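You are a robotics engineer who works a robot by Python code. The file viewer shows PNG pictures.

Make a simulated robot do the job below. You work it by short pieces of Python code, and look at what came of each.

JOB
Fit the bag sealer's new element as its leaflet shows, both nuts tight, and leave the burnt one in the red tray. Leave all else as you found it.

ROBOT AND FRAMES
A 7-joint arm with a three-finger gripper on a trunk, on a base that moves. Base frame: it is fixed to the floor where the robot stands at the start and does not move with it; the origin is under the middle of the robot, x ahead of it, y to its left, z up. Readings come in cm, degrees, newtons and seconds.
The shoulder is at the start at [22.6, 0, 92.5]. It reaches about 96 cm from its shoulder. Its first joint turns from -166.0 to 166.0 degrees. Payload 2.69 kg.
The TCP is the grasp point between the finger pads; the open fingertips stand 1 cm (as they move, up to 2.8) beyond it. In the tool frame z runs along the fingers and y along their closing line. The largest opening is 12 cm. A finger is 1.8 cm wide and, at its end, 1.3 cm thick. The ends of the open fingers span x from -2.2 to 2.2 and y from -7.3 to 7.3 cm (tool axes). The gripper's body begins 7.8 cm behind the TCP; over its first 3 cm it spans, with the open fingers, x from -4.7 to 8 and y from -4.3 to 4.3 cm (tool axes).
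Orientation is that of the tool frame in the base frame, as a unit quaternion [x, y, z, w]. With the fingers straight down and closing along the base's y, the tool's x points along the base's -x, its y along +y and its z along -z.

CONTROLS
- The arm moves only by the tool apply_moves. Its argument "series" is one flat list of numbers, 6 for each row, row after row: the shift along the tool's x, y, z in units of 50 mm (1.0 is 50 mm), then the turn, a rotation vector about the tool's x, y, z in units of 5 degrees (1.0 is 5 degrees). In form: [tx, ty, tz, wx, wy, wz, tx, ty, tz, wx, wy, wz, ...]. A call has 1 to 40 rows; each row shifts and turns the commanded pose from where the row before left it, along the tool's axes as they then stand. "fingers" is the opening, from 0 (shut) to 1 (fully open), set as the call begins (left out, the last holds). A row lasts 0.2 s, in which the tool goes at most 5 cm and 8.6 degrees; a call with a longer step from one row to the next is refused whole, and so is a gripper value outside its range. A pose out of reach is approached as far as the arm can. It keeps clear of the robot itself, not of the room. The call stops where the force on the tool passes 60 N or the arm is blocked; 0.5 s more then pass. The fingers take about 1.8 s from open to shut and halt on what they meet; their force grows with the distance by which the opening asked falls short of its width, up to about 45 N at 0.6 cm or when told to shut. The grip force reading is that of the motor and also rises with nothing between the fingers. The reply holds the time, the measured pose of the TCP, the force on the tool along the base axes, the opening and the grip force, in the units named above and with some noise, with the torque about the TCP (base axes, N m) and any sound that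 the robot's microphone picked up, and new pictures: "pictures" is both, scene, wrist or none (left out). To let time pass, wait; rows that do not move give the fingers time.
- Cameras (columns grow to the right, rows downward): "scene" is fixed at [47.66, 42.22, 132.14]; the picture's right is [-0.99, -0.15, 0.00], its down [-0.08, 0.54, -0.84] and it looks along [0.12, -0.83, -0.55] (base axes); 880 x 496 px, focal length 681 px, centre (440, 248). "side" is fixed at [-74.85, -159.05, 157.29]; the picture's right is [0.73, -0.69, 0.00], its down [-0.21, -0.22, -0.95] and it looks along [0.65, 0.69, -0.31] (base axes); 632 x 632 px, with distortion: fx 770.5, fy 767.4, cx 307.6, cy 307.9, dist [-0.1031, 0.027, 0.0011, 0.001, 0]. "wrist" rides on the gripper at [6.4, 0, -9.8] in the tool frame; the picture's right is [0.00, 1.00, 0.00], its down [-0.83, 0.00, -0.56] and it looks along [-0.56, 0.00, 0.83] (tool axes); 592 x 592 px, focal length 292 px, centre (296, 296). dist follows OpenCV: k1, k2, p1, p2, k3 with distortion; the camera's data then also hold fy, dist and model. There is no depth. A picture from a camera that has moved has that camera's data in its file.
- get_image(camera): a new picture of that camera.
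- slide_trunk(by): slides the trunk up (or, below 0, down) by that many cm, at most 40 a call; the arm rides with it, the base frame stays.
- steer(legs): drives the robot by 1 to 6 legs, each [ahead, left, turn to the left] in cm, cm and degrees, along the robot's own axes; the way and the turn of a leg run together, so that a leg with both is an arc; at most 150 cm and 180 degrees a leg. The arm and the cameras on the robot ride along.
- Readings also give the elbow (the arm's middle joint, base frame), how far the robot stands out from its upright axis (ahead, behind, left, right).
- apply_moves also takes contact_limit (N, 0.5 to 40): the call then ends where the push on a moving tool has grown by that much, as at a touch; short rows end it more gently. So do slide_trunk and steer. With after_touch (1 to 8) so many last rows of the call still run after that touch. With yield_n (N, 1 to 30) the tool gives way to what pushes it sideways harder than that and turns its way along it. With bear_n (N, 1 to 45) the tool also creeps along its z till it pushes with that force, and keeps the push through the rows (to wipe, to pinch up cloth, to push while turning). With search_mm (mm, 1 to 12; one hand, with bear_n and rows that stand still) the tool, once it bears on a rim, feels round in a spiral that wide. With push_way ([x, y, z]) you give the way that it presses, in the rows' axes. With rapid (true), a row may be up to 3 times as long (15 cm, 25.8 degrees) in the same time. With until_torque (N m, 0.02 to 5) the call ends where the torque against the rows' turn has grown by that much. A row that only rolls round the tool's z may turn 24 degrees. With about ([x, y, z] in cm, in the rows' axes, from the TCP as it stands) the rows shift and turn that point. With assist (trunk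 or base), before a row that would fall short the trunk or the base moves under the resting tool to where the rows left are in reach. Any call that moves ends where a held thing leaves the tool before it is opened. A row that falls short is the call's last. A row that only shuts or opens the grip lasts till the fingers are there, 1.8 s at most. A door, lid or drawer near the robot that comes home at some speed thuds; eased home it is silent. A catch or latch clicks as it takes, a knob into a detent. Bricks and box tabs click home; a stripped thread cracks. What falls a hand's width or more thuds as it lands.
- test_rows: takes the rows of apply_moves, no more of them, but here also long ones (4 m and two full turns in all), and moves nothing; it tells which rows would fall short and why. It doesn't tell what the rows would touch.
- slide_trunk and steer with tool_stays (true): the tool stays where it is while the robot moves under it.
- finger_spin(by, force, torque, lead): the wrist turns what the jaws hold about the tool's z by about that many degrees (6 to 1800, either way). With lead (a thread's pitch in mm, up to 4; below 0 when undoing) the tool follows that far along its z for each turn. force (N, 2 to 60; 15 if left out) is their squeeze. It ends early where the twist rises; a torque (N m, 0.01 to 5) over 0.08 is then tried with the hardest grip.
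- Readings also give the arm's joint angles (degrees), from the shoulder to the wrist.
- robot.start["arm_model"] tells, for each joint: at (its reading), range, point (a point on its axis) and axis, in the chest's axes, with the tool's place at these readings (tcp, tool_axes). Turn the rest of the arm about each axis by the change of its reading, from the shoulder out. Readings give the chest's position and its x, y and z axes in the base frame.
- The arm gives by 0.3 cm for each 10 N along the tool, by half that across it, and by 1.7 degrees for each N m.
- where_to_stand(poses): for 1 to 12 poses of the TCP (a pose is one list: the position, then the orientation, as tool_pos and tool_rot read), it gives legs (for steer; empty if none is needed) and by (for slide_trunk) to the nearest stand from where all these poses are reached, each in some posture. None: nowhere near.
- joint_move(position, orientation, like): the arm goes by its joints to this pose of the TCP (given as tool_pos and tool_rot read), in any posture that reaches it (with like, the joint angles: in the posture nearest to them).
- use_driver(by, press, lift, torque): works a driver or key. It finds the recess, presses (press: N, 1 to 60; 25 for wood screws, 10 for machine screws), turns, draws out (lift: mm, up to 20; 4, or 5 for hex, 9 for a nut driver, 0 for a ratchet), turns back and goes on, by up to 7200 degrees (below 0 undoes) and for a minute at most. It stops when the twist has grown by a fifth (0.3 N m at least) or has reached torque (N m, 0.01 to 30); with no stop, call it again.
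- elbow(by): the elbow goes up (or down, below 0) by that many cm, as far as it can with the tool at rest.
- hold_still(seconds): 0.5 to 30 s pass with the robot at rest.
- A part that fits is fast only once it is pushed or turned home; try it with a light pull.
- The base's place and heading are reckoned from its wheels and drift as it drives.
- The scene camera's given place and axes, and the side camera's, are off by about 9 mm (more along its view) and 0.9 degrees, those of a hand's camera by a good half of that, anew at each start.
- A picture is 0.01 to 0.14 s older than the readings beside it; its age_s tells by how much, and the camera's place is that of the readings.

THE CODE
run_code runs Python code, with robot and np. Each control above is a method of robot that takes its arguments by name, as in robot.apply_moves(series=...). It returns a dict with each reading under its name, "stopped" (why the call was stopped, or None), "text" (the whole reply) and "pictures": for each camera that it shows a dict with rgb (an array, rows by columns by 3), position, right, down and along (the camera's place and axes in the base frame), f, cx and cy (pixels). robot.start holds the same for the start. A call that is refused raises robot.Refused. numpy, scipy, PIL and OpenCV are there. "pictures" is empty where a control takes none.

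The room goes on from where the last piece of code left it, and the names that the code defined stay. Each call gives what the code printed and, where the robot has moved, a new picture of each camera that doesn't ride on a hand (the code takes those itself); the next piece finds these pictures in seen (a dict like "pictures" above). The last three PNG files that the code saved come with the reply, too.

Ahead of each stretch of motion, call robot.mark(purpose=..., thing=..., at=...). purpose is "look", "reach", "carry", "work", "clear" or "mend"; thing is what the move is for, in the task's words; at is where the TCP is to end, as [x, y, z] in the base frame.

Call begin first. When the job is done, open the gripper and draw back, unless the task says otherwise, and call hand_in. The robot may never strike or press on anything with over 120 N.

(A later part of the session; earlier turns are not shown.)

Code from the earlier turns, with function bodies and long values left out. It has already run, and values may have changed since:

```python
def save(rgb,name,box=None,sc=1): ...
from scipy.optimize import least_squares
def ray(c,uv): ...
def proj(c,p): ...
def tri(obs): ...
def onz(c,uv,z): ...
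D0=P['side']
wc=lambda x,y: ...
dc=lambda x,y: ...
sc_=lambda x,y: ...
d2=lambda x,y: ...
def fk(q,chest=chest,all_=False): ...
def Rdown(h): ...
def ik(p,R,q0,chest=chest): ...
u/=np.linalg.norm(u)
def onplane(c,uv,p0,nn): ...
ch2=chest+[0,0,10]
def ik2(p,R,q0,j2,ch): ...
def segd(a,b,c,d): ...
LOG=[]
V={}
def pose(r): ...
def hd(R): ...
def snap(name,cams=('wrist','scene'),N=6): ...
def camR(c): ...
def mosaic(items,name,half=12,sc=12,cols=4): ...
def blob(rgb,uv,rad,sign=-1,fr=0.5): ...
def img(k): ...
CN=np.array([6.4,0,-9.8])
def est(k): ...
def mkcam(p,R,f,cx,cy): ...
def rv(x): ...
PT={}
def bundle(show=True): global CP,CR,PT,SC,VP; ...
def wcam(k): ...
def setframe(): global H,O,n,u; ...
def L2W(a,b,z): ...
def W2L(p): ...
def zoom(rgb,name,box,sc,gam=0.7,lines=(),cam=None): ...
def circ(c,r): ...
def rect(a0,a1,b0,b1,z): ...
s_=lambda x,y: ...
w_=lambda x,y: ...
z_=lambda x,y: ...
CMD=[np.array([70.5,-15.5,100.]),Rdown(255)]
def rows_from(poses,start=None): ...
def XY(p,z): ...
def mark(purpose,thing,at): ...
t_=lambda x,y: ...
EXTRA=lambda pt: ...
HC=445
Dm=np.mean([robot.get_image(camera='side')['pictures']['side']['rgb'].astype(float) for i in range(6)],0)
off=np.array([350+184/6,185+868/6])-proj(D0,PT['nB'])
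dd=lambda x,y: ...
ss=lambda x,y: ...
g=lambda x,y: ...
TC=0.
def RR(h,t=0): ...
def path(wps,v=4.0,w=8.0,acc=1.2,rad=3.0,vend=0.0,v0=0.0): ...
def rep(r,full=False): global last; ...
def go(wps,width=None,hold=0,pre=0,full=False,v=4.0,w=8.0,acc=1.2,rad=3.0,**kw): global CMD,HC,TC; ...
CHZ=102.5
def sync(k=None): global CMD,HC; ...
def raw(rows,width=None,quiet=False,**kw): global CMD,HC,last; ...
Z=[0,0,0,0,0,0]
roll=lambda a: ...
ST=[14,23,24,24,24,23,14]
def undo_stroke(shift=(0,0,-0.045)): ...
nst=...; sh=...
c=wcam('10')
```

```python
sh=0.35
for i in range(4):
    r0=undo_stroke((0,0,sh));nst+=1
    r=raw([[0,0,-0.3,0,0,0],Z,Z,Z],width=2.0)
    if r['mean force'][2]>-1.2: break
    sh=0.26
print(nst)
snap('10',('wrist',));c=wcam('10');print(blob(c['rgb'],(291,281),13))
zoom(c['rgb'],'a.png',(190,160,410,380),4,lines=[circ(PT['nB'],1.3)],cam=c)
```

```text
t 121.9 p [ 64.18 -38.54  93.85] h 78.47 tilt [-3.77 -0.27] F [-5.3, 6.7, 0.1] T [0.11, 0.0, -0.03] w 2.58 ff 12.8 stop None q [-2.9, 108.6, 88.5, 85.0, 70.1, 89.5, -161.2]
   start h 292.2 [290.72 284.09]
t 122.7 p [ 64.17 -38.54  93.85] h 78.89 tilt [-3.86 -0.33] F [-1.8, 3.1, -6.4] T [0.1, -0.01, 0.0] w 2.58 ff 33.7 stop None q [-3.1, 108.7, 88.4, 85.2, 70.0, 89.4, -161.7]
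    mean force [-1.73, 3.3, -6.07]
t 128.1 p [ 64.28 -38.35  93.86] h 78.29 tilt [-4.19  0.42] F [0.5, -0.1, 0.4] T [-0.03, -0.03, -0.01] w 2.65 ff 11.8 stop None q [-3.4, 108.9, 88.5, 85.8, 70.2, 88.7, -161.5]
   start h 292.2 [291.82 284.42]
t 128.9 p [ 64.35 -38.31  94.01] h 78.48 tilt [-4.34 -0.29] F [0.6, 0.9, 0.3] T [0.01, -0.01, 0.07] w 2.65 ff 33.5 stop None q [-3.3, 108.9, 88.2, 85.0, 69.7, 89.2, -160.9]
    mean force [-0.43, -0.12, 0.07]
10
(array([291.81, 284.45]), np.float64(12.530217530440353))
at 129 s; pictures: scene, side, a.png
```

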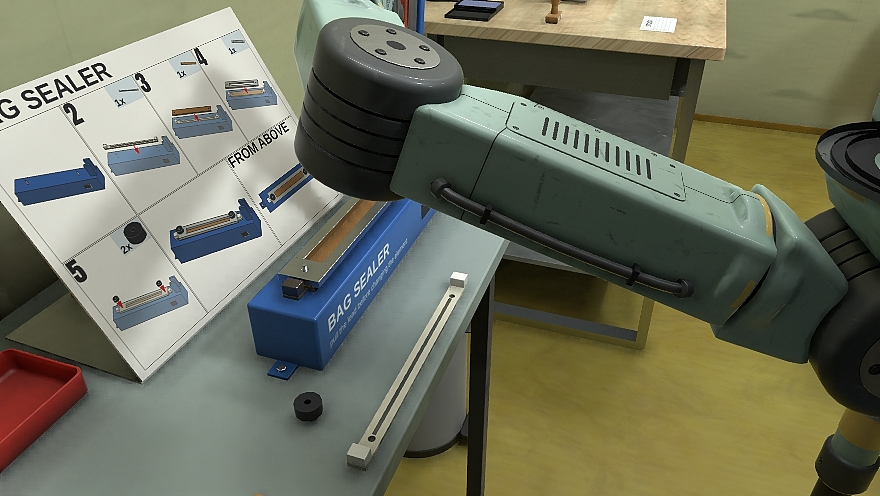

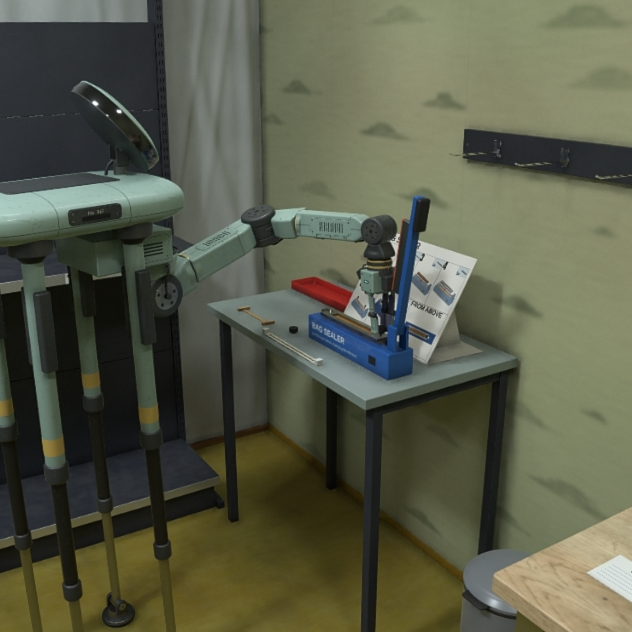

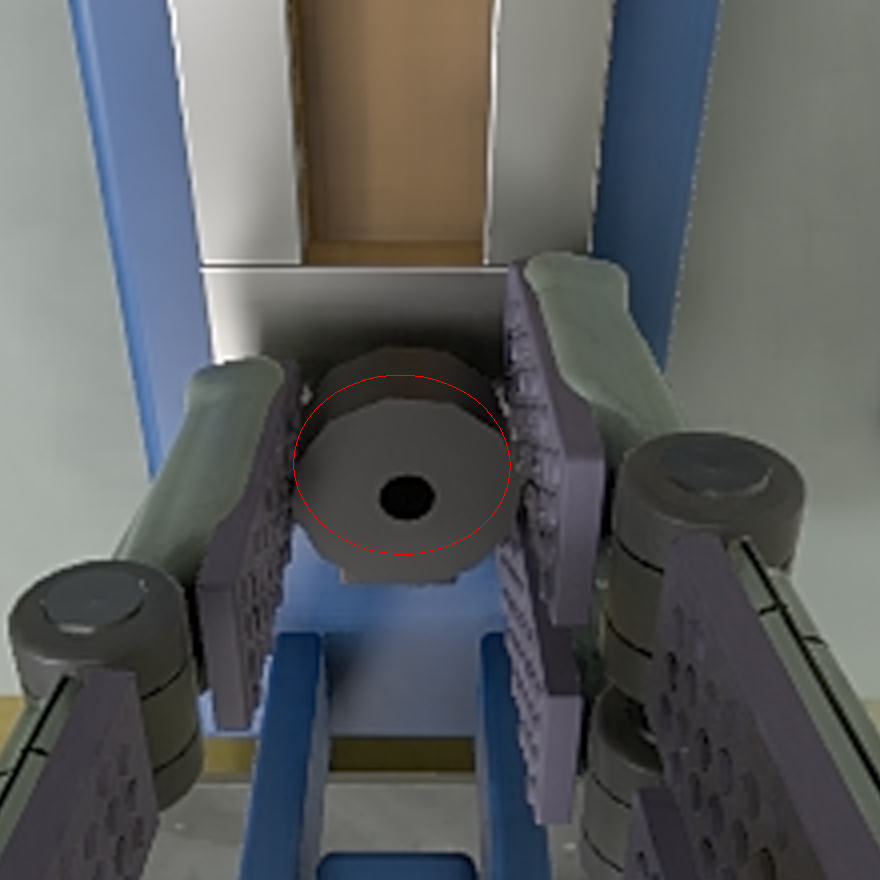

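```python
print(CMD[0],HC,TC,hd(CMD[1]))
PB=L2W(-8.5,-9.5,85.0)
mark('carry','right nut',PB)
r=go([(CMD[0]+[0,0,1.0],H+360,4)],v=0.5,acc=0.5,contact_limit=6)
assert not r['stopped']
go([(XY(CMD[0]+u*0.3,97.3),H+360,4),(XY(PB,97.3),H+360,4),(XY(PB,85.5),H+360,4)],v=3.5,acc=1.0,rad=3)
r=go([(XY(PB,84.6),H+360,4)],v=0.15,acc=1,contact_limit=3)
snap('11');print(est('11')[0])
c=wcam('11');print(blob(c['rgb'],(291.8,284.4),13))
save(c['rgb'],'a.png',None,2)
```

```text
[ 64.24 -38.51  94.13] 438.45982965470205 4 78.39642463486679
t 130.0 p [ 64.24 -38.44  95.14] h 78.29 tilt [-4.12  0.33] F [0.6, -0.2, 0.4] T [-0.02, -0.01, -0.01] w 2.65 ff 34.1 stop None q [-3.1, 109.9, 87.7, 84.7, 69.3, 89.9, -161.0]
   rows 3 local [-11.37  -0.06  95.1 ] err [-0.04  0.02 -0.03] dh -0.18 -0.21
t 132.5 p [ 55.63 -33.86  85.58] h 78.30 tilt [-3.97  0.15] F [-0.8, -0.1, 0.7] T [0.01, 0.02, -0.02] w 2.65 ff 34.2 stop None q [-11.1, 116.3, 98.8, 110.7, 67.2, 69.5, -172.5]
   rows 10 local [-8.53 -9.42 85.54] err [ 0.08 -0.04  0.04] dh -0.17 -0.10
t 134.3 p [ 55.67 -33.78  84.96] h 78.30 tilt [-3.88  0.22] F [-0.6, -0.4, 0.2] T [0.0, 0.0, 0.01] w 2.65 ff 33.1 stop stopped in row 7: the force on the tool changed by as much as was asked; the commanded pose now lies on the row's line, as far along as the tool got q [-10.7, 116.8, 100.2, 110.9, 67.1, 68.1, -172.4]
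   rows 7 local [-8.49 -9.41 84.91] err [ 0.09 -0.01  0.31] dh -0.18 -0.11
[ 55.59 -33.79  84.91]
(array([291.79, 284.46]), np.float64(12.49921881609334))
at 134 s; pictures: scene, side, a.png
```

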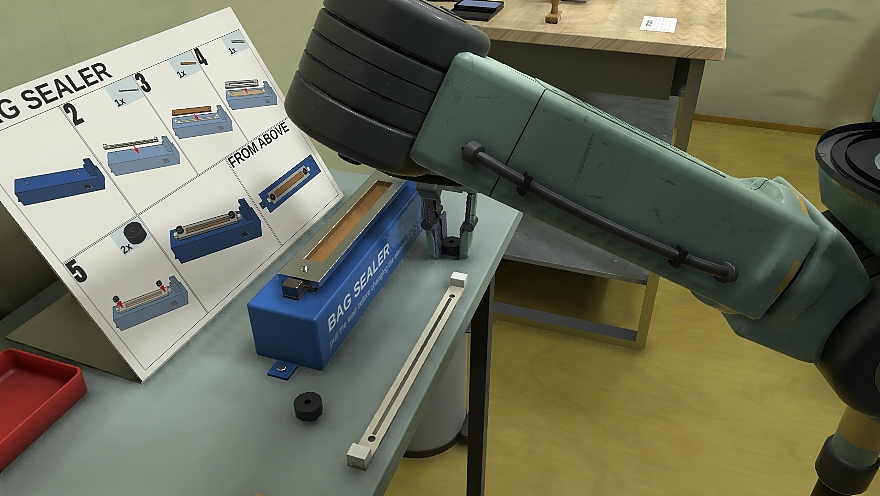

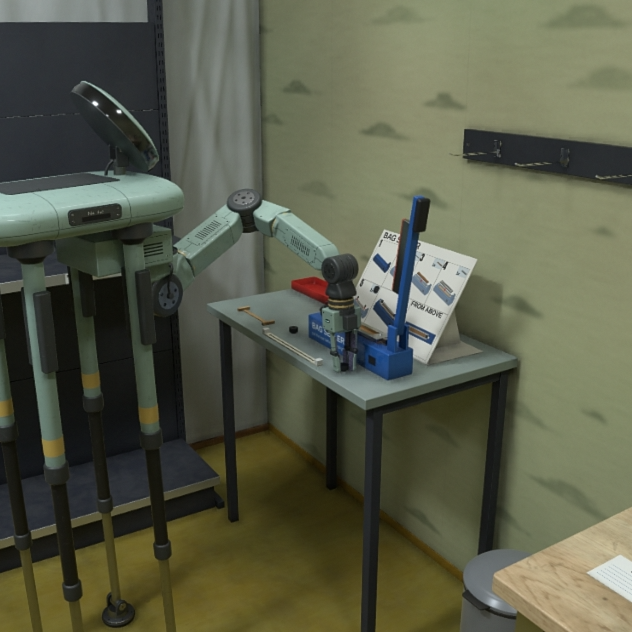

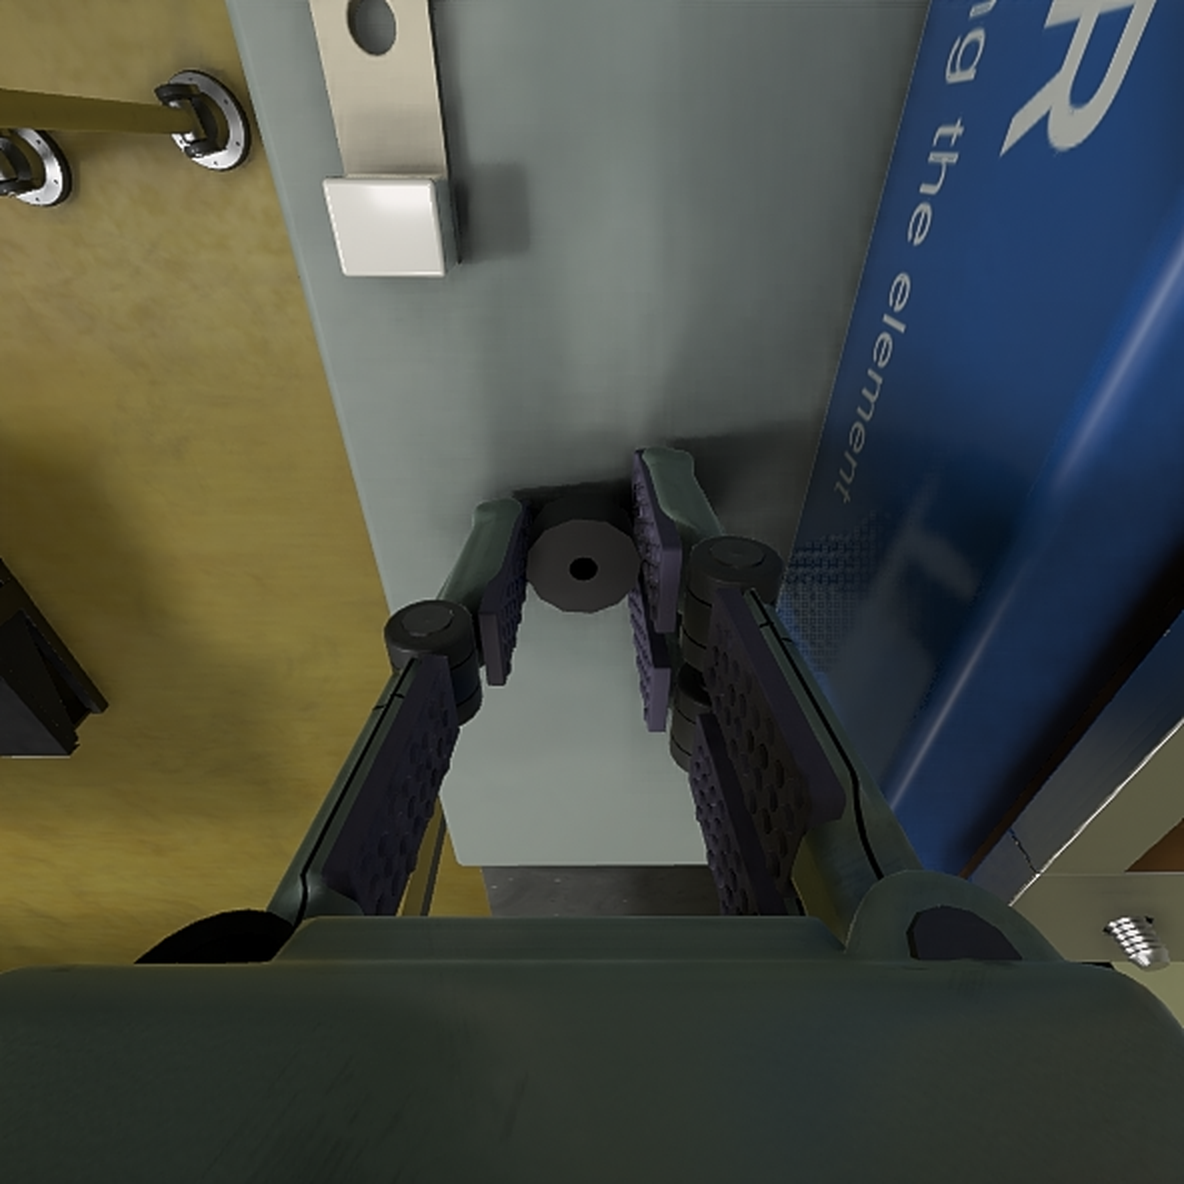

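```python
NUTB_PARK=est('11')[0].copy()
mark('clear','right nut',XY(CMD[0],95.5))
go([],width=3.8,pre=1)
GF=L2W(0,0,92.15)
mark('reach','frame',GF)
go([(XY(CMD[0],96),H+360,3),(XY(GF,96),H+360,0),(GF,H+360,0)],width=6.2,v=3.0,acc=0.6,rad=3,hold=1)
snap('12');c=wcam('12');print(W2L(est('12')[0]),hd(est('12')[1]),H)
zoom(c['rgb'],'a.png',(0,0,592,592),2,lines=[rect(-13,5,-2.4,2.4,90.3)],cam=c)
zoom(c['rgb'],'b.png',(220,370,370,465),8,lines=[rect(-13,5,-2.4,2.4,90.3),circ(XY(PT['nB'],90.3),.35)],cam=c)
zoom(V['12']['scene']['rgb'],'c.png',(270,240,340,305),14,lines=[rect(-13,13,-2.4,2.4,90.3),circ(XY(PT['nA'],90.3),.35)],cam=SC)
```

```text
t 134.8 p [ 55.68 -33.78  84.97] h 78.30 tilt [-3.88  0.22] F [0.1, 0.1, 0.5] T [-0.02, -0.01, 0.03] w 3.76 ff 0.1 stop None q [-10.7, 116.8, 100.1, 110.9, 67.1, 68.1, -172.4]
    mean force [-0.42, -0.06, 0.19]
   rows 1 local [-8.52 -9.42 84.95] err [ 0.08 -0.04  0.04] dh -0.18 -0.16
t 138.1 p [ 66.66 -27.53  92.26] h 78.39 tilt [0.03 0.32] F [-0.6, 0.4, 0.1] T [0.01, 0.01, -0.01] w 6.17 ff 0.0 stop None q [-17.8, 111.0, 89.5, 95.8, 69.3, 88.3, -156.1]
   rows 15 local [-0.2   0.13 92.19] err [ 0.09 -0.22  0.04] dh -0.08 -0.18
[-0.17  0.09 92.22] 78.37525979964794 78.473386638666
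at 138 s; pictures: scene, side, a.png, b.png, c.png
```

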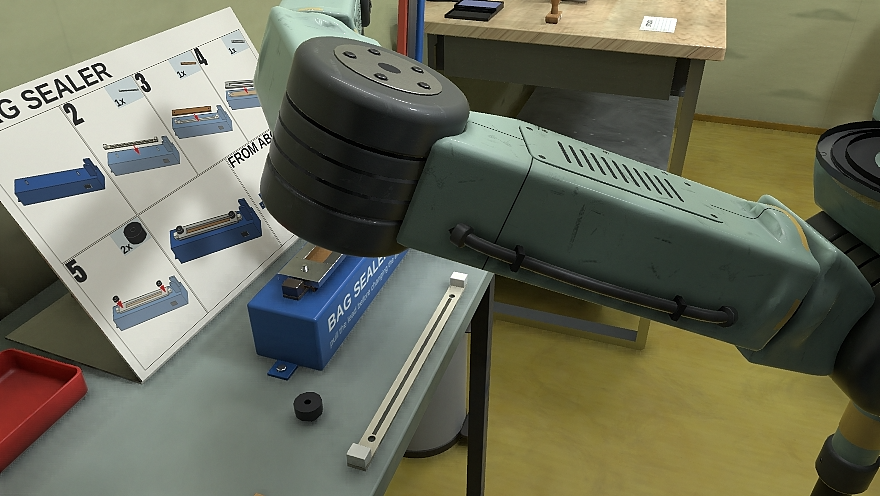

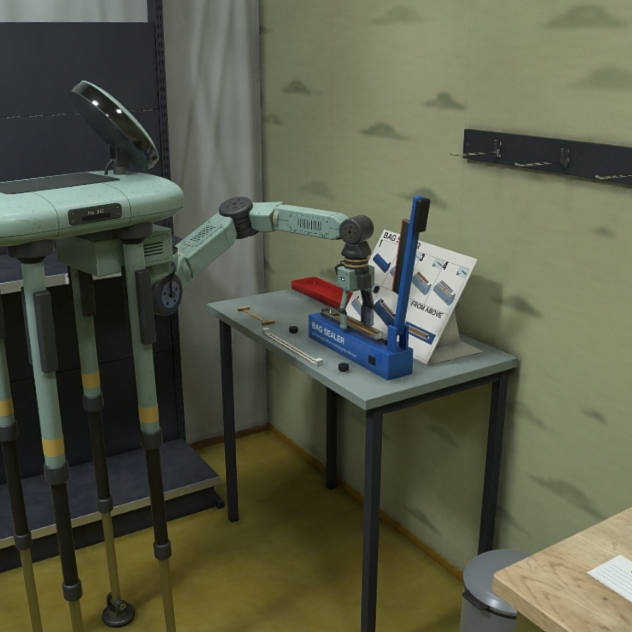

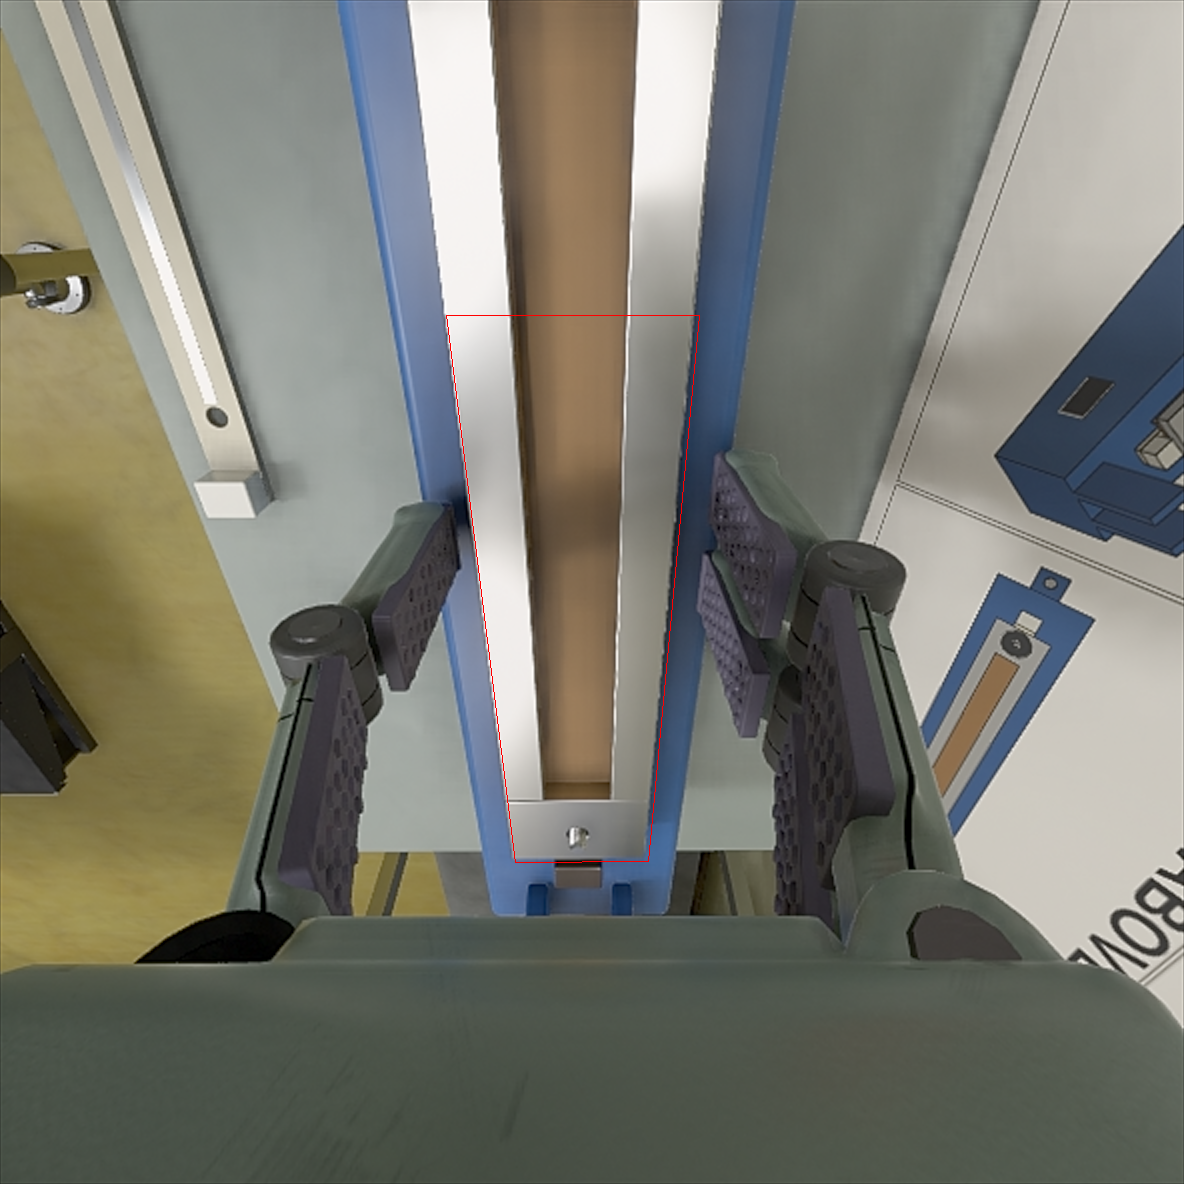

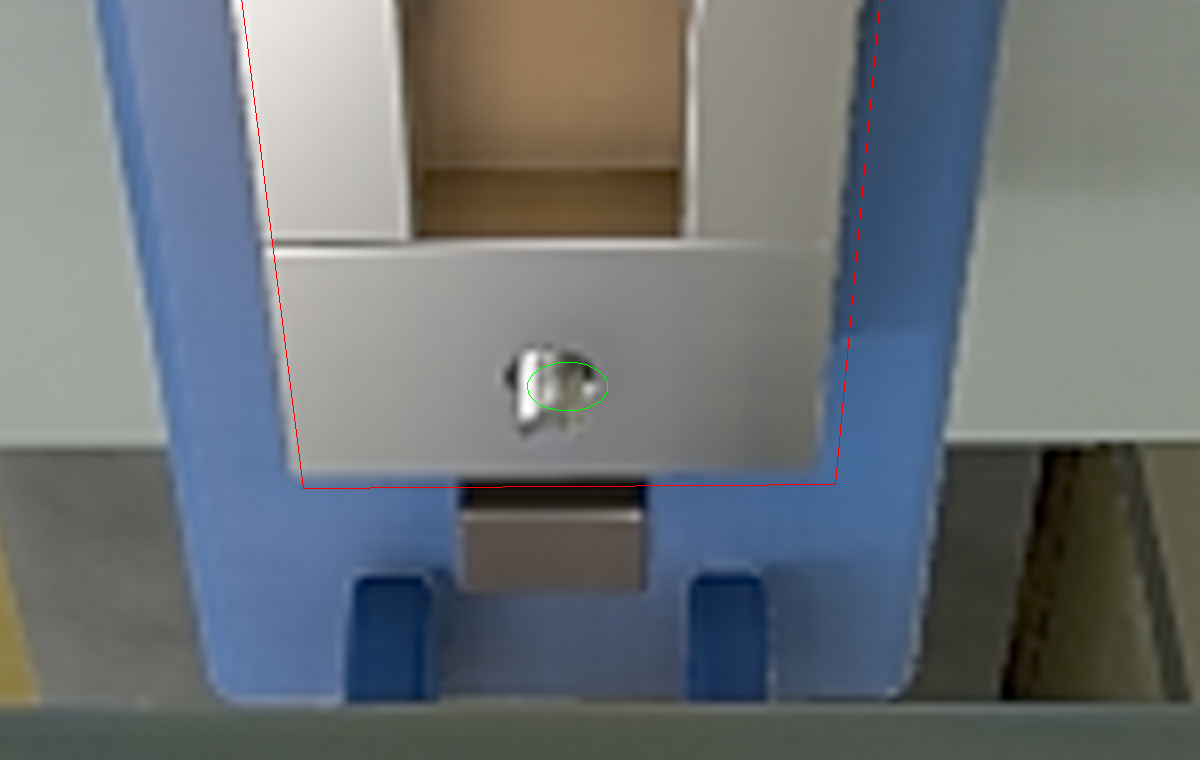

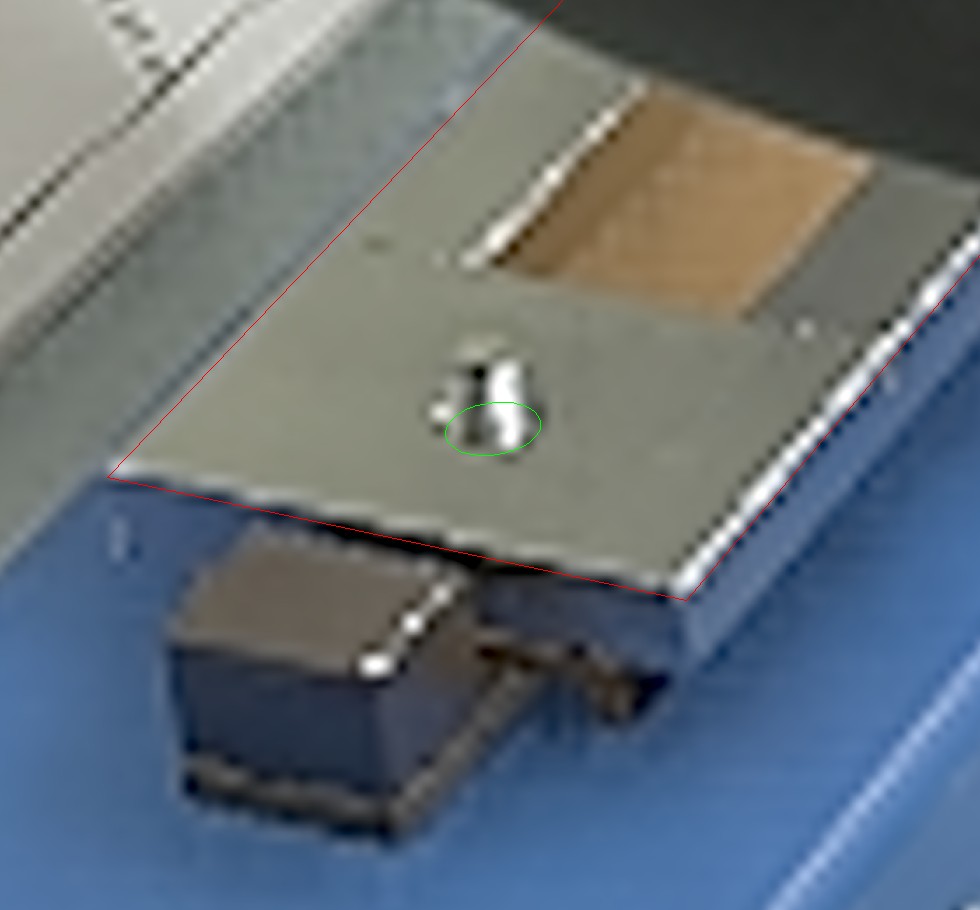

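```python
from scipy.ndimage import map_coordinates,gaussian_filter1d
CT=mkcam(CP.copy(),CR.copy(),291.9,296,296)
def projv(c,Pn):
    q=Pn-c['position'];z=q@c['along'];return np.stack([c['cx']+c['f']*(q@c['right'])/z,c['cy']+c['f']*(q@c['down'])/z],-1)
def samp(f,Pn,c=None):
    uv=projv(c or CT,Pn);return map_coordinates(f,[uv[...,1]-.5,uv[...,0]-.5],order=1,mode='nearest')
def edge(f,z,y0,xs,win=0.45,sign=1,sl=0):
    ys=np.linspace(-win,win,181);out=[]
    for x in xs:
        X=x+np.linspace(-.2,.2,7)[:,None]+0*ys;Pn=np.stack([X,y0+sl*X+ys,0*X+z],-1)
        g=sign*gaussian_filter1d(samp(f,Pn).mean(0),0.025/(ys[1]-ys[0]),order=1);i=np.argmax(g);out.append((x,y0+sl*x+ys[i],g[i]))
    return np.array(out)
def rfit(e):
    r=least_squares(lambda k:k[0]+k[1]*e[:,0]-e[:,1],[np.median(e[:,1]),0],loss='cauchy',f_scale=0.02);return r.x,np.median(np.abs(r.fun))
def band(f,z,hw,xs,yc=0,win=0.45,sl=0,name=''):
    (a0,a1),ea=rfit(edge(f,z,yc-hw,xs,win,1,sl));(b0,b1),eb=rfit(edge(f,z,yc+hw,xs,win,-1,sl))
    y0,k=(a0+b0)/2,(a1+b1)/2
    print('%s y0 %.3f yaw %.2f | yB %.3f yA %.3f | width %.3f dwidth/dx %.4f | res %.3f %.3f'%(name,y0,np.degrees(k),y0-11.5*k,y0+11.5*k,b0-a0,b1-a1,ea,eb));return np.array([y0,k,b0-a0,b1-a1])
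def xedge(f,z,x0,ys,win=0.6,sign=1):
    xs=np.linspace(-win,win,241);Y=np.array(ys)[:,None]+0*xs;Pn=np.stack([x0+xs+0*Y,Y,0*Y+z],-1)
    g=sign*gaussian_filter1d(samp(f,Pn).mean(0),0.04/(xs[1]-xs[0]),order=1);return x0+xs[np.argmax(g)]
blue=lambda im:im[...,2]-im[...,0]
XS=np.r_[np.arange(-12.4,8,0.4)];XS2=np.r_[np.arange(-18,-9,0.4),np.arange(2.8,8.2,0.4)]
def sealer(k,zt):
    im=V[k]['wrist']['rgb'];z=zt-88.9
    s=band(blue(im),z,3.95,XS2,win=0.6,name='sealer')
    yc=s[0]-17.3*s[1]
    xe=xedge(im[...,2],z,-17.3,yc+np.array([-1.75,-1.65,-1.55,1.55,1.65,1.75]),win=0.9)
    print('   cheek x %.3f'%xe);return np.r_[s,xe]
im=V['12']['wrist']['rgb']
band(-blue(im),92.22-90.3,2.4,XS,name='frame');sealer('12',92.22);print(xedge(-blue(im),1.92,-12.8,[-2,-1.7,-1.4,1.2,1.5,1.8]))
for x,uv in [(.85,(448,505)),(-.85,(459,565)),(2.15,(716,455)),(-2.15,(697,606))]:
    print(onplane(CT,np.array(uv)/2,np.array([x,0,0]),np.array([1,0,0])))
```

```text
frame y0 -0.187 yaw 0.12 | yB -0.211 yA -0.163 | width 4.759 dwidth/dx -0.0009 | res 0.003 0.005
sealer y0 -0.203 yaw 0.17 | yB -0.238 yA -0.168 | width 7.647 dwidth/dx 0.0005 | res 0.005 0.004
   cheek x -16.738
-12.645000000000001
[ 0.85 -3.23  2.72]
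[-0.85 -3.18  2.73]
[2.15 3.1  2.62]
[-2.15  3.11  2.73]
at 138 s; pictures: none, as the robot has not moved
```

```python
r=raw([[0.25,-0.18,0,0.2,0,0.12],Z,Z,Z,Z],width=4.25)
snap('13');print(W2L(est('13')[0]));im=V['13']['wrist']['rgb']
band(-blue(im),1.9,2.4,np.r_[np.arange(-12.4,-8,.4),np.arange(3,8,.4)],name='frame');sealer('13',92.2);print(xedge(-blue(im),1.9,-12.9,[-2,-1.7,-1.4,1.2,1.5,1.8]))
CMD=[L2W(0.05,-0.08,92.2),RR(H+360-0.22)];HC=H+360-0.22
PF=L2W(38,3,84.8)
mark('carry','frame',PF)
r=go([(CMD[0]+[0,0,2.0],HC,0)],v=0.5,acc=0.3,contact_limit=14)
snap('14');print(W2L(est('14')[0]));im=V['14']['wrist']['rgb']
band(-blue(im),1.9,2.4,np.r_[np.arange(-12.4,-8,.4),np.arange(3,8,.4)],name='frame');sealer('14',94.2)
zoom(im,'b.png',(220,370,370,465),8)
zoom(V['14']['scene']['rgb'],'c.png',(270,230,340,305),14)
```

```text
t 139.2 p [ 66.49 -27.17  92.34] h 78.39 tilt [0.05 0.48] F [0.6, 0.8, 0.7] T [0.04, -0.02, 0.0] w 4.81 ff 38.8 stop None q [-18.6, 111.1, 89.3, 96.4, 69.2, 88.2, -156.0]
    mean force [-0.03, 0.15, -0.09]
[ 0.22 -0.05 92.31]
frame y0 -0.006 yaw 0.14 | yB -0.034 yA 0.021 | width 4.753 dwidth/dx -0.0006 | res 0.004 0.004
sealer y0 -0.035 yaw 0.17 | yB -0.070 yA -0.000 | width 7.642 dwidth/dx 0.0008 | res 0.003 0.004
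   cheek x -17.023
-13.09
t 140.8 p [ 66.42 -27.06  94.23] h 78.39 tilt [0.05 0.48] F [0.0, 0.5, -1.8] T [0.02, -0.02, 0.02] w 4.81 ff 39.0 stop None q [-18.8, 112.4, 88.0, 95.6, 67.8, 89.6, -155.6]
   rows 6 local [ 0.3  -0.13 94.07] err [ 0.    0.25 -0.13] dh 0.14 0.21
[ 0.26 -0.18 94.1 ]
frame y0 -0.009 yaw 0.13 | yB -0.034 yA 0.017 | width 4.746 dwidth/dx -0.0006 | res 0.002 0.003
sealer y0 0.086 yaw 0.18 | yB 0.050 yA 0.123 | width 7.770 dwidth/dx 0.0010 | res 0.005 0.005
   cheek x -18.058
at 141 s; pictures: scene, side, b.png, c.png
```

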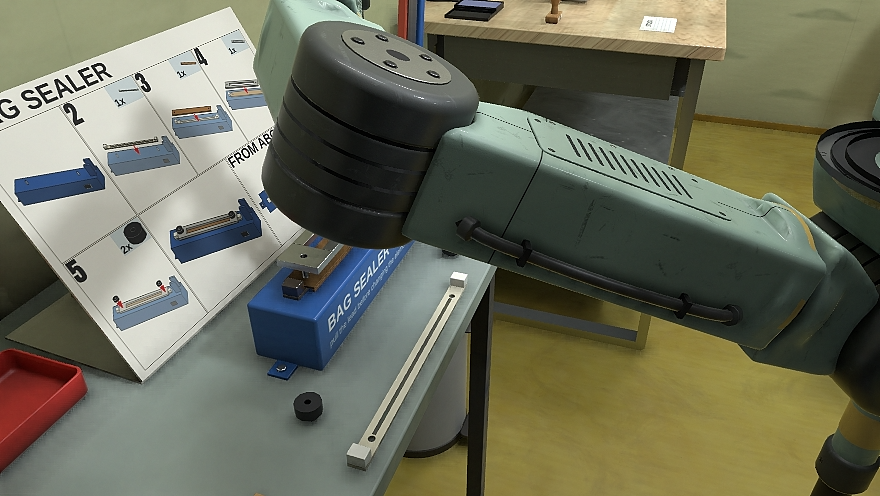

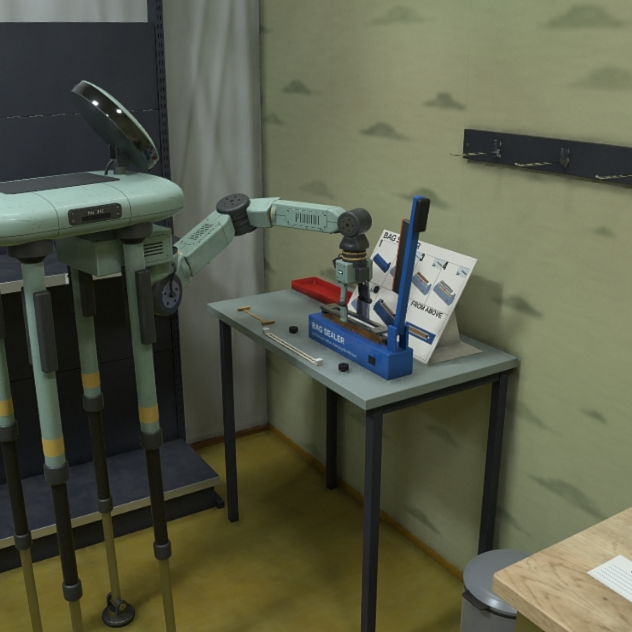

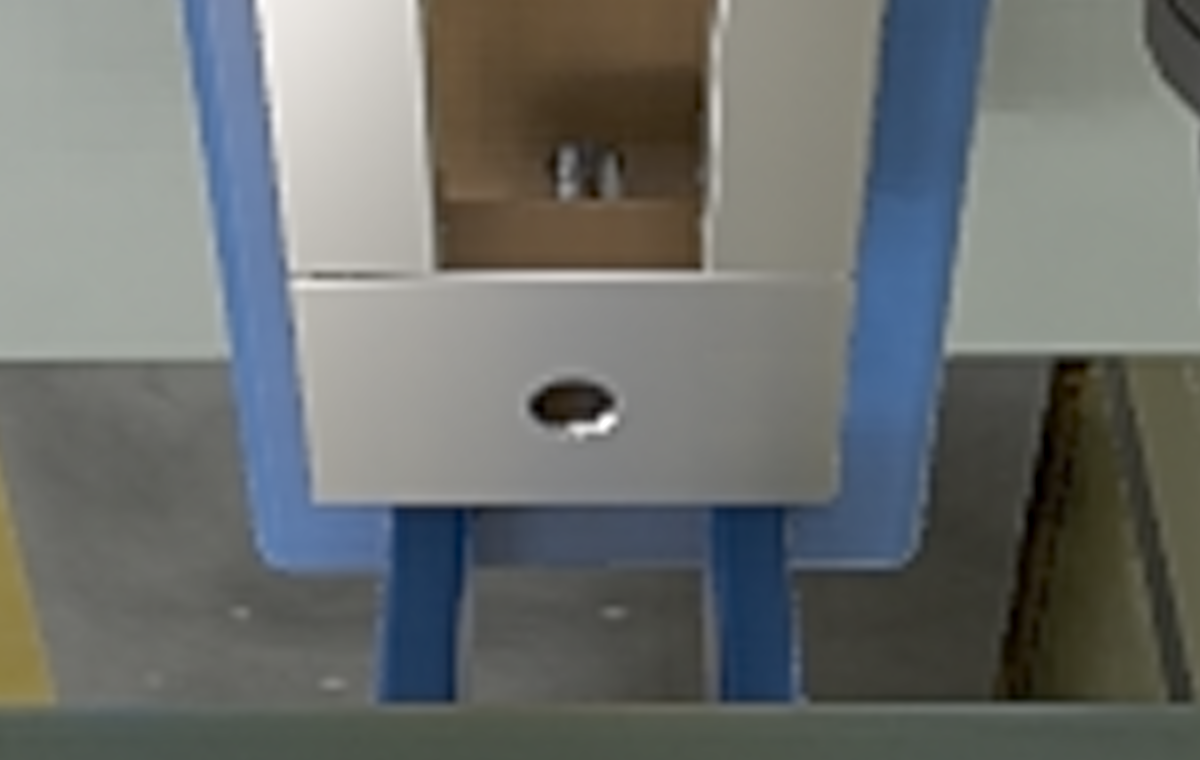

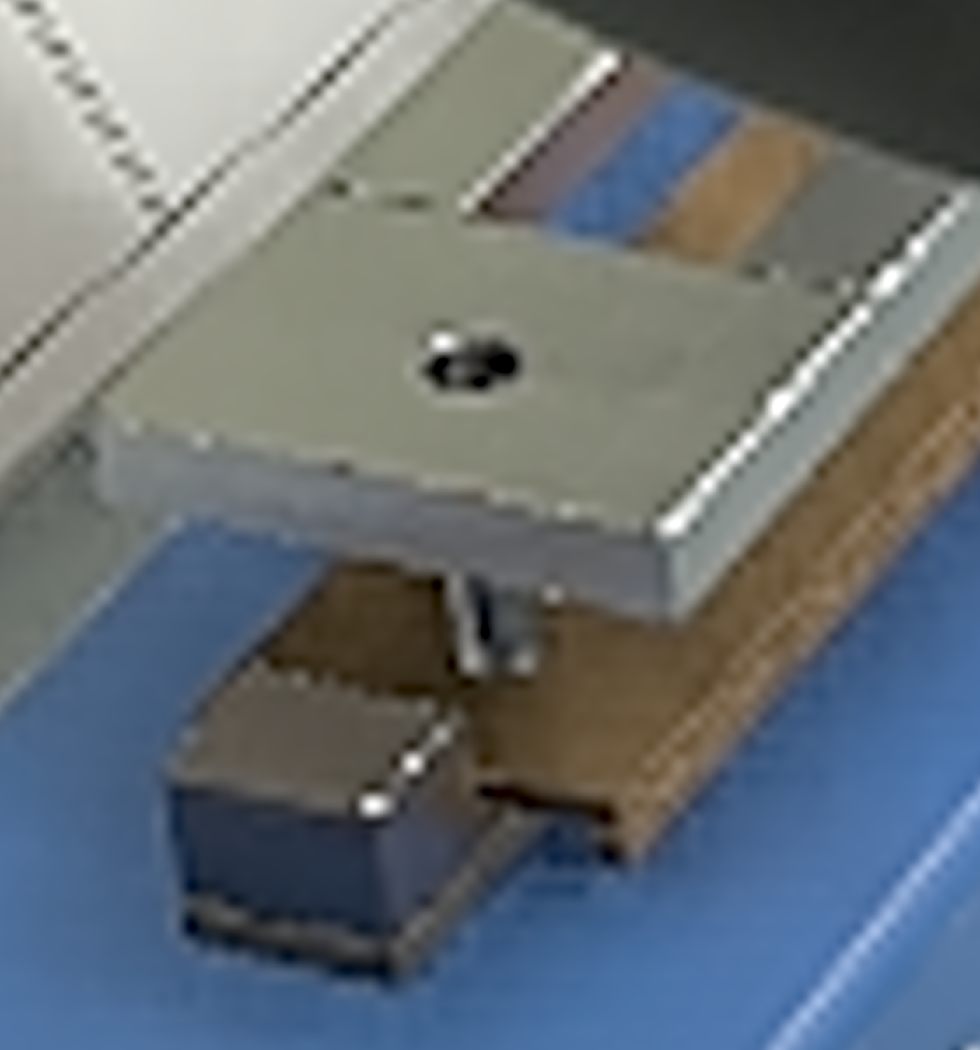

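```python
sh=onz(D0,(222,510),0);print('shelf foot',sh);assert sh[1]>55
go([(XY(CMD[0],96),HC,0),(XY(PF,96),HC,0),(XY(PF,85.4),HC,0)],v=3.5,acc=0.7,rad=4.5)
r=go([(XY(PF,84.4),HC,0)],v=0.15,acc=1,contact_limit=3.5)
snap('15');print(W2L(est('15')[0]),hd(est('15')[1]));im=V['15']['wrist']['rgb']
save(im,'a.png',None,2)
```

```text
shelf foot [70.38 40.58  0.  ]
Traceback (most recent call last):
  File "code33", line 2, in <module>
    sh=onz(D0,(222,510),0);print('shelf foot',sh);assert sh[1]>55
                                                         ^^^^^^^^
AssertionError
at 141 s; pictures: none, as the robot has not moved
```

```python
zoom(D0['rgb'],'a.png',(0,380,260,632),4)
zoom(D0['rgb'],'b.png',(130,200,260,330),8)
zoom(Dm,'c.png',(0,180,260,440),4)
```

```text
at 141 s; pictures: a.png, b.png, c.png
```

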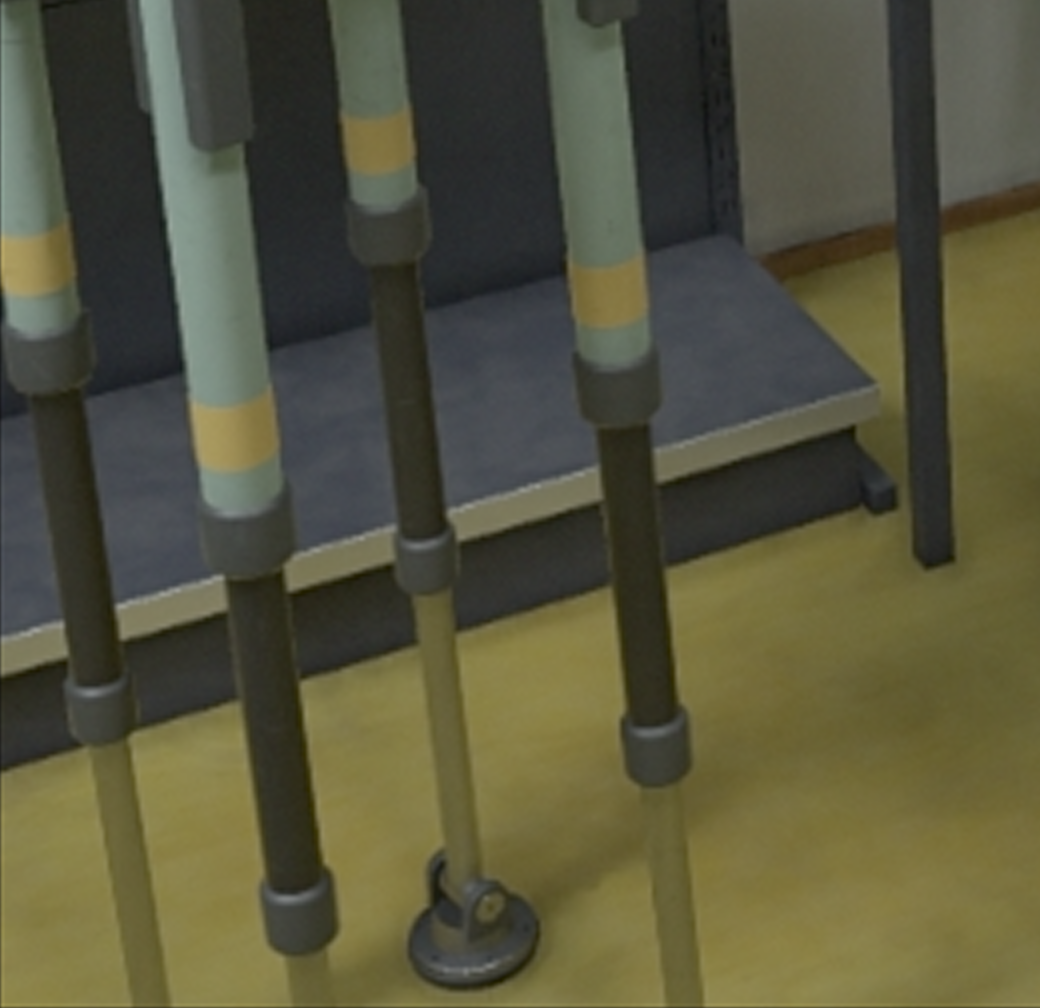

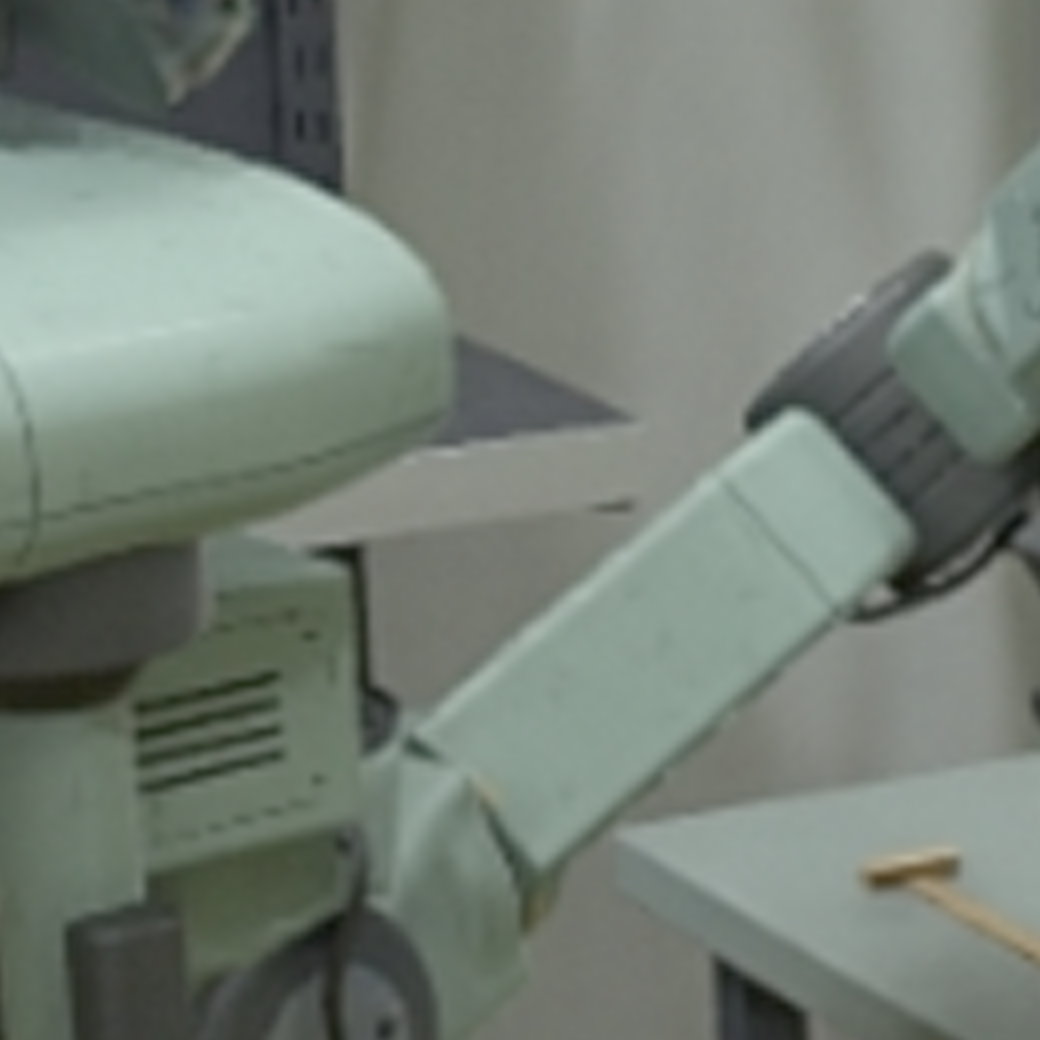

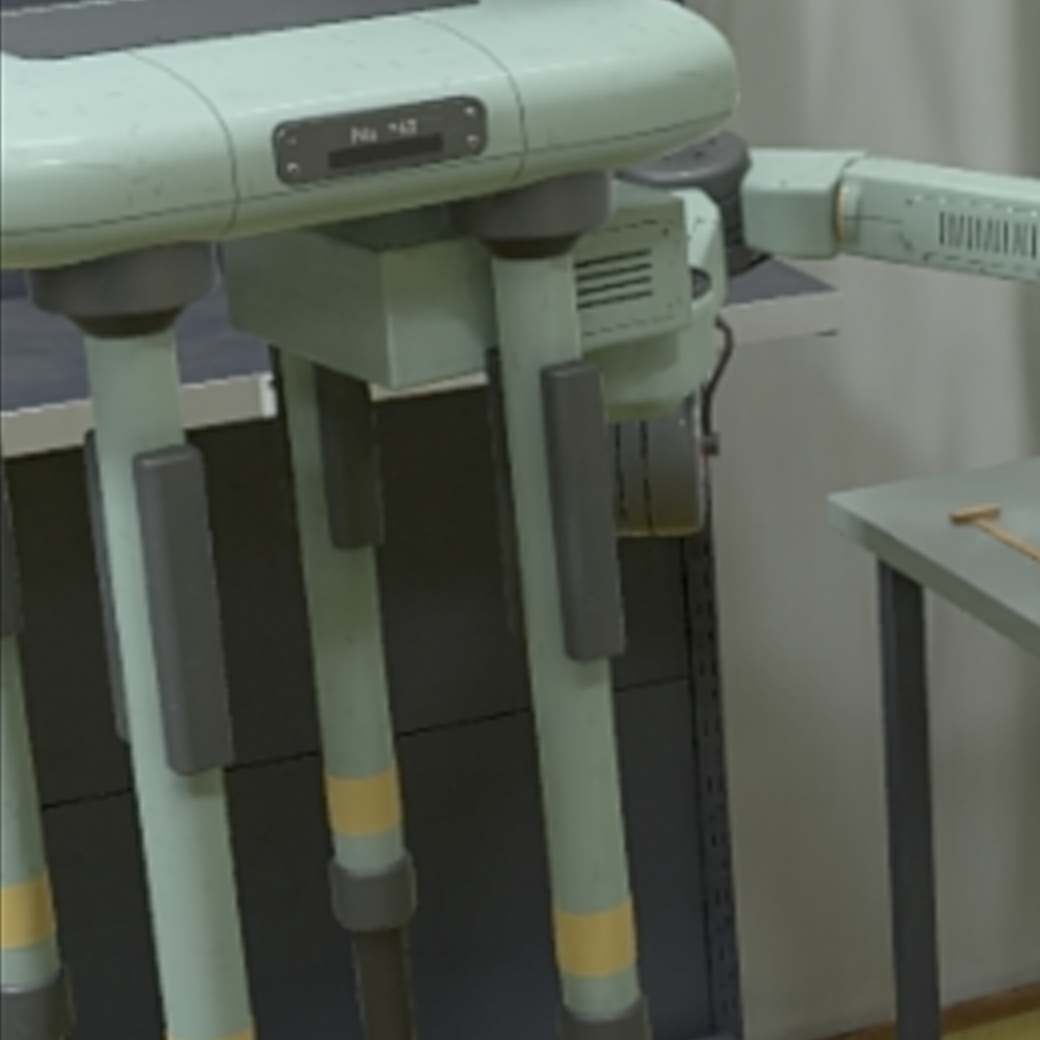

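```python
sd=lambda x,y:tuple(np.array([x,y])-off)
f1=onz(D0,sd(862/4,380+505/4),0);f2=onz(D0,sd(0,380+770/4),0);f3=onz(D0,sd(895/4,380+508/4),0);print(f1,f2,f3)
dx=(f1-f2)/np.linalg.norm(f1-f2);dy=np.cross([0,0,1],dx)
e1=onplane(D0,sd(130+637/8,200+422/8),f3,dx);print('board corner',e1,'low board',onplane(D0,sd(878/4,380+386/4),f3,dx),dx)
print('board left',onplane(D0,sd(0,180+412/4),e1,dy))
for nm,p in [('frame',L2W(38,3,85)),('rest',L2W(41,-8,85.3)),('rest up',L2W(41,-8,95)),('tray',L2W(43,21,86))]:
    for j2 in (92,100,112):
        q,e=ik2(p,Rdown(78),np.array([-60,j2,90,100,75,85,-110.]),j2,ch2);el=fk(q,ch2,True)[2][3]
        print(nm,q.round(0),round(e,2),el,'gap',(e1-el)@dy,el[2]-e1[2])
```

```text
[69.3  43.41  0.  ] [-6.89 58.83  0.  ] [71.24 40.93  0.  ]
board corner [71.81 43.76 96.06] low board [71.74 43.39 11.66] [ 0.98 -0.2   0.  ]
board left [ 5.65 57.15 96.03]
frame [ -55.   92.   83.   91.   88.   97. -114.] 0.0 [ 46.05  27.38 104.2 ] gap 21.167391788722455 8.1452688422074
frame [ -55.  100.   91.   91.   80.   89. -113.] 0.0 [ 45.6   27.11 108.71] gap 21.515642903988375 12.657409978370808
frame [ -54.  112.  104.   91.   68.   77. -110.] 0.0 [ 45.23  25.08 115.25] gap 23.58270641206473 19.192467325128177
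rest [ -73.   92.   82.  110.   85.   97. -115.] 0.0 [ 36.37  33.29 104.28] gap 17.293399099314268 8.222294335316988
rest [ -74.  100.   88.  110.   80.   89. -114.] 0.0 [ 35.82  32.94 108.93] gap 17.74308801730584 12.875353831602311
rest [ -73.  112.   96.  110.   71.   77. -111.] 0.0 [ 35.49  31.02 115.67] gap 19.687385143643613 19.61458384807152
rest up [ -69.   92.   68.  105.   82.  111. -116.] 0.0 [ 38.45  32.3  105.13] gap 17.852690241748583 9.078451216461929
rest up [ -72.  100.   74.  105.   76.  103. -114.] 0.0 [ 36.75  32.38 109.76] gap 18.106572989474174 13.700330350031493
rest up [ -75.  112.   82.  105.   67.   91. -110.] 0.0 [ 34.79  30.96 116.45] gap 19.882782099880174 20.3943879851234
tray [-13.  92.  52.  11. 127.  98. -74.] 1.73 [ 58.23   5.1  105.96] gap 40.585684879396275 9.902598999269088
tray [-12. 100. 143.  11.  36.  90. -73.] 1.73 [ 58.23   5.1  105.97] gap 40.58397635438236 9.909666292992057
tray [-13. 102. 147.  16.  32.  88. -74.] 1.78 [ 57.97   5.84 107.22] gap 39.90829230930547 11.159682011385144
at 141 s; pictures: none, as the robot has not moved
```

```python
go([(XY(CMD[0],96),HC,0),(XY(PF,96),HC,0),(XY(PF,85.4),HC,0)],v=3.5,acc=0.7,rad=4.5)
r=go([(XY(PF,84.4),HC,0)],v=0.15,acc=1,contact_limit=3.5)
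snap('15');print(W2L(est('15')[0]),hd(est('15')[1]));im=V['15']['wrist']['rgb']
save(im,'a.png',None,2)
```

```text
t 144.9 p [77.14  9.4  85.42] h 78.23 tilt [-0.09 -0.07] F [0.8, -0.2, -1.6] T [-0.02, 0.01, -0.02] w 4.81 ff 38.9 stop None q [-55.5, 99.7, 90.4, 90.4, 80.1, 89.6, -113.2]
   rows 19 local [38.18  3.   85.35] err [ 0.03  0.17 -0.05] dh -0.02 0.12
t 146.8 p [77.06  9.58 84.85] h 78.23 tilt [-0.09 -0.07] F [0.1, -1.0, -0.3] T [0.06, -0.01, 0.01] w 4.81 ff 38.9 stop stopped in row 7: the force on the tool changed by as much as was asked; the commanded pose now lies on the row's line, as far along as the tool got q [-55.7, 99.4, 90.9, 90.8, 80.5, 89.0, -113.2]
   rows 7 local [38.27  2.9  84.77] err [-0.04  0.29  0.37] dh -0.02 0.01
[38.27  2.88 84.77] 78.32773241799225
at 147 s; pictures: scene, side, a.png
```

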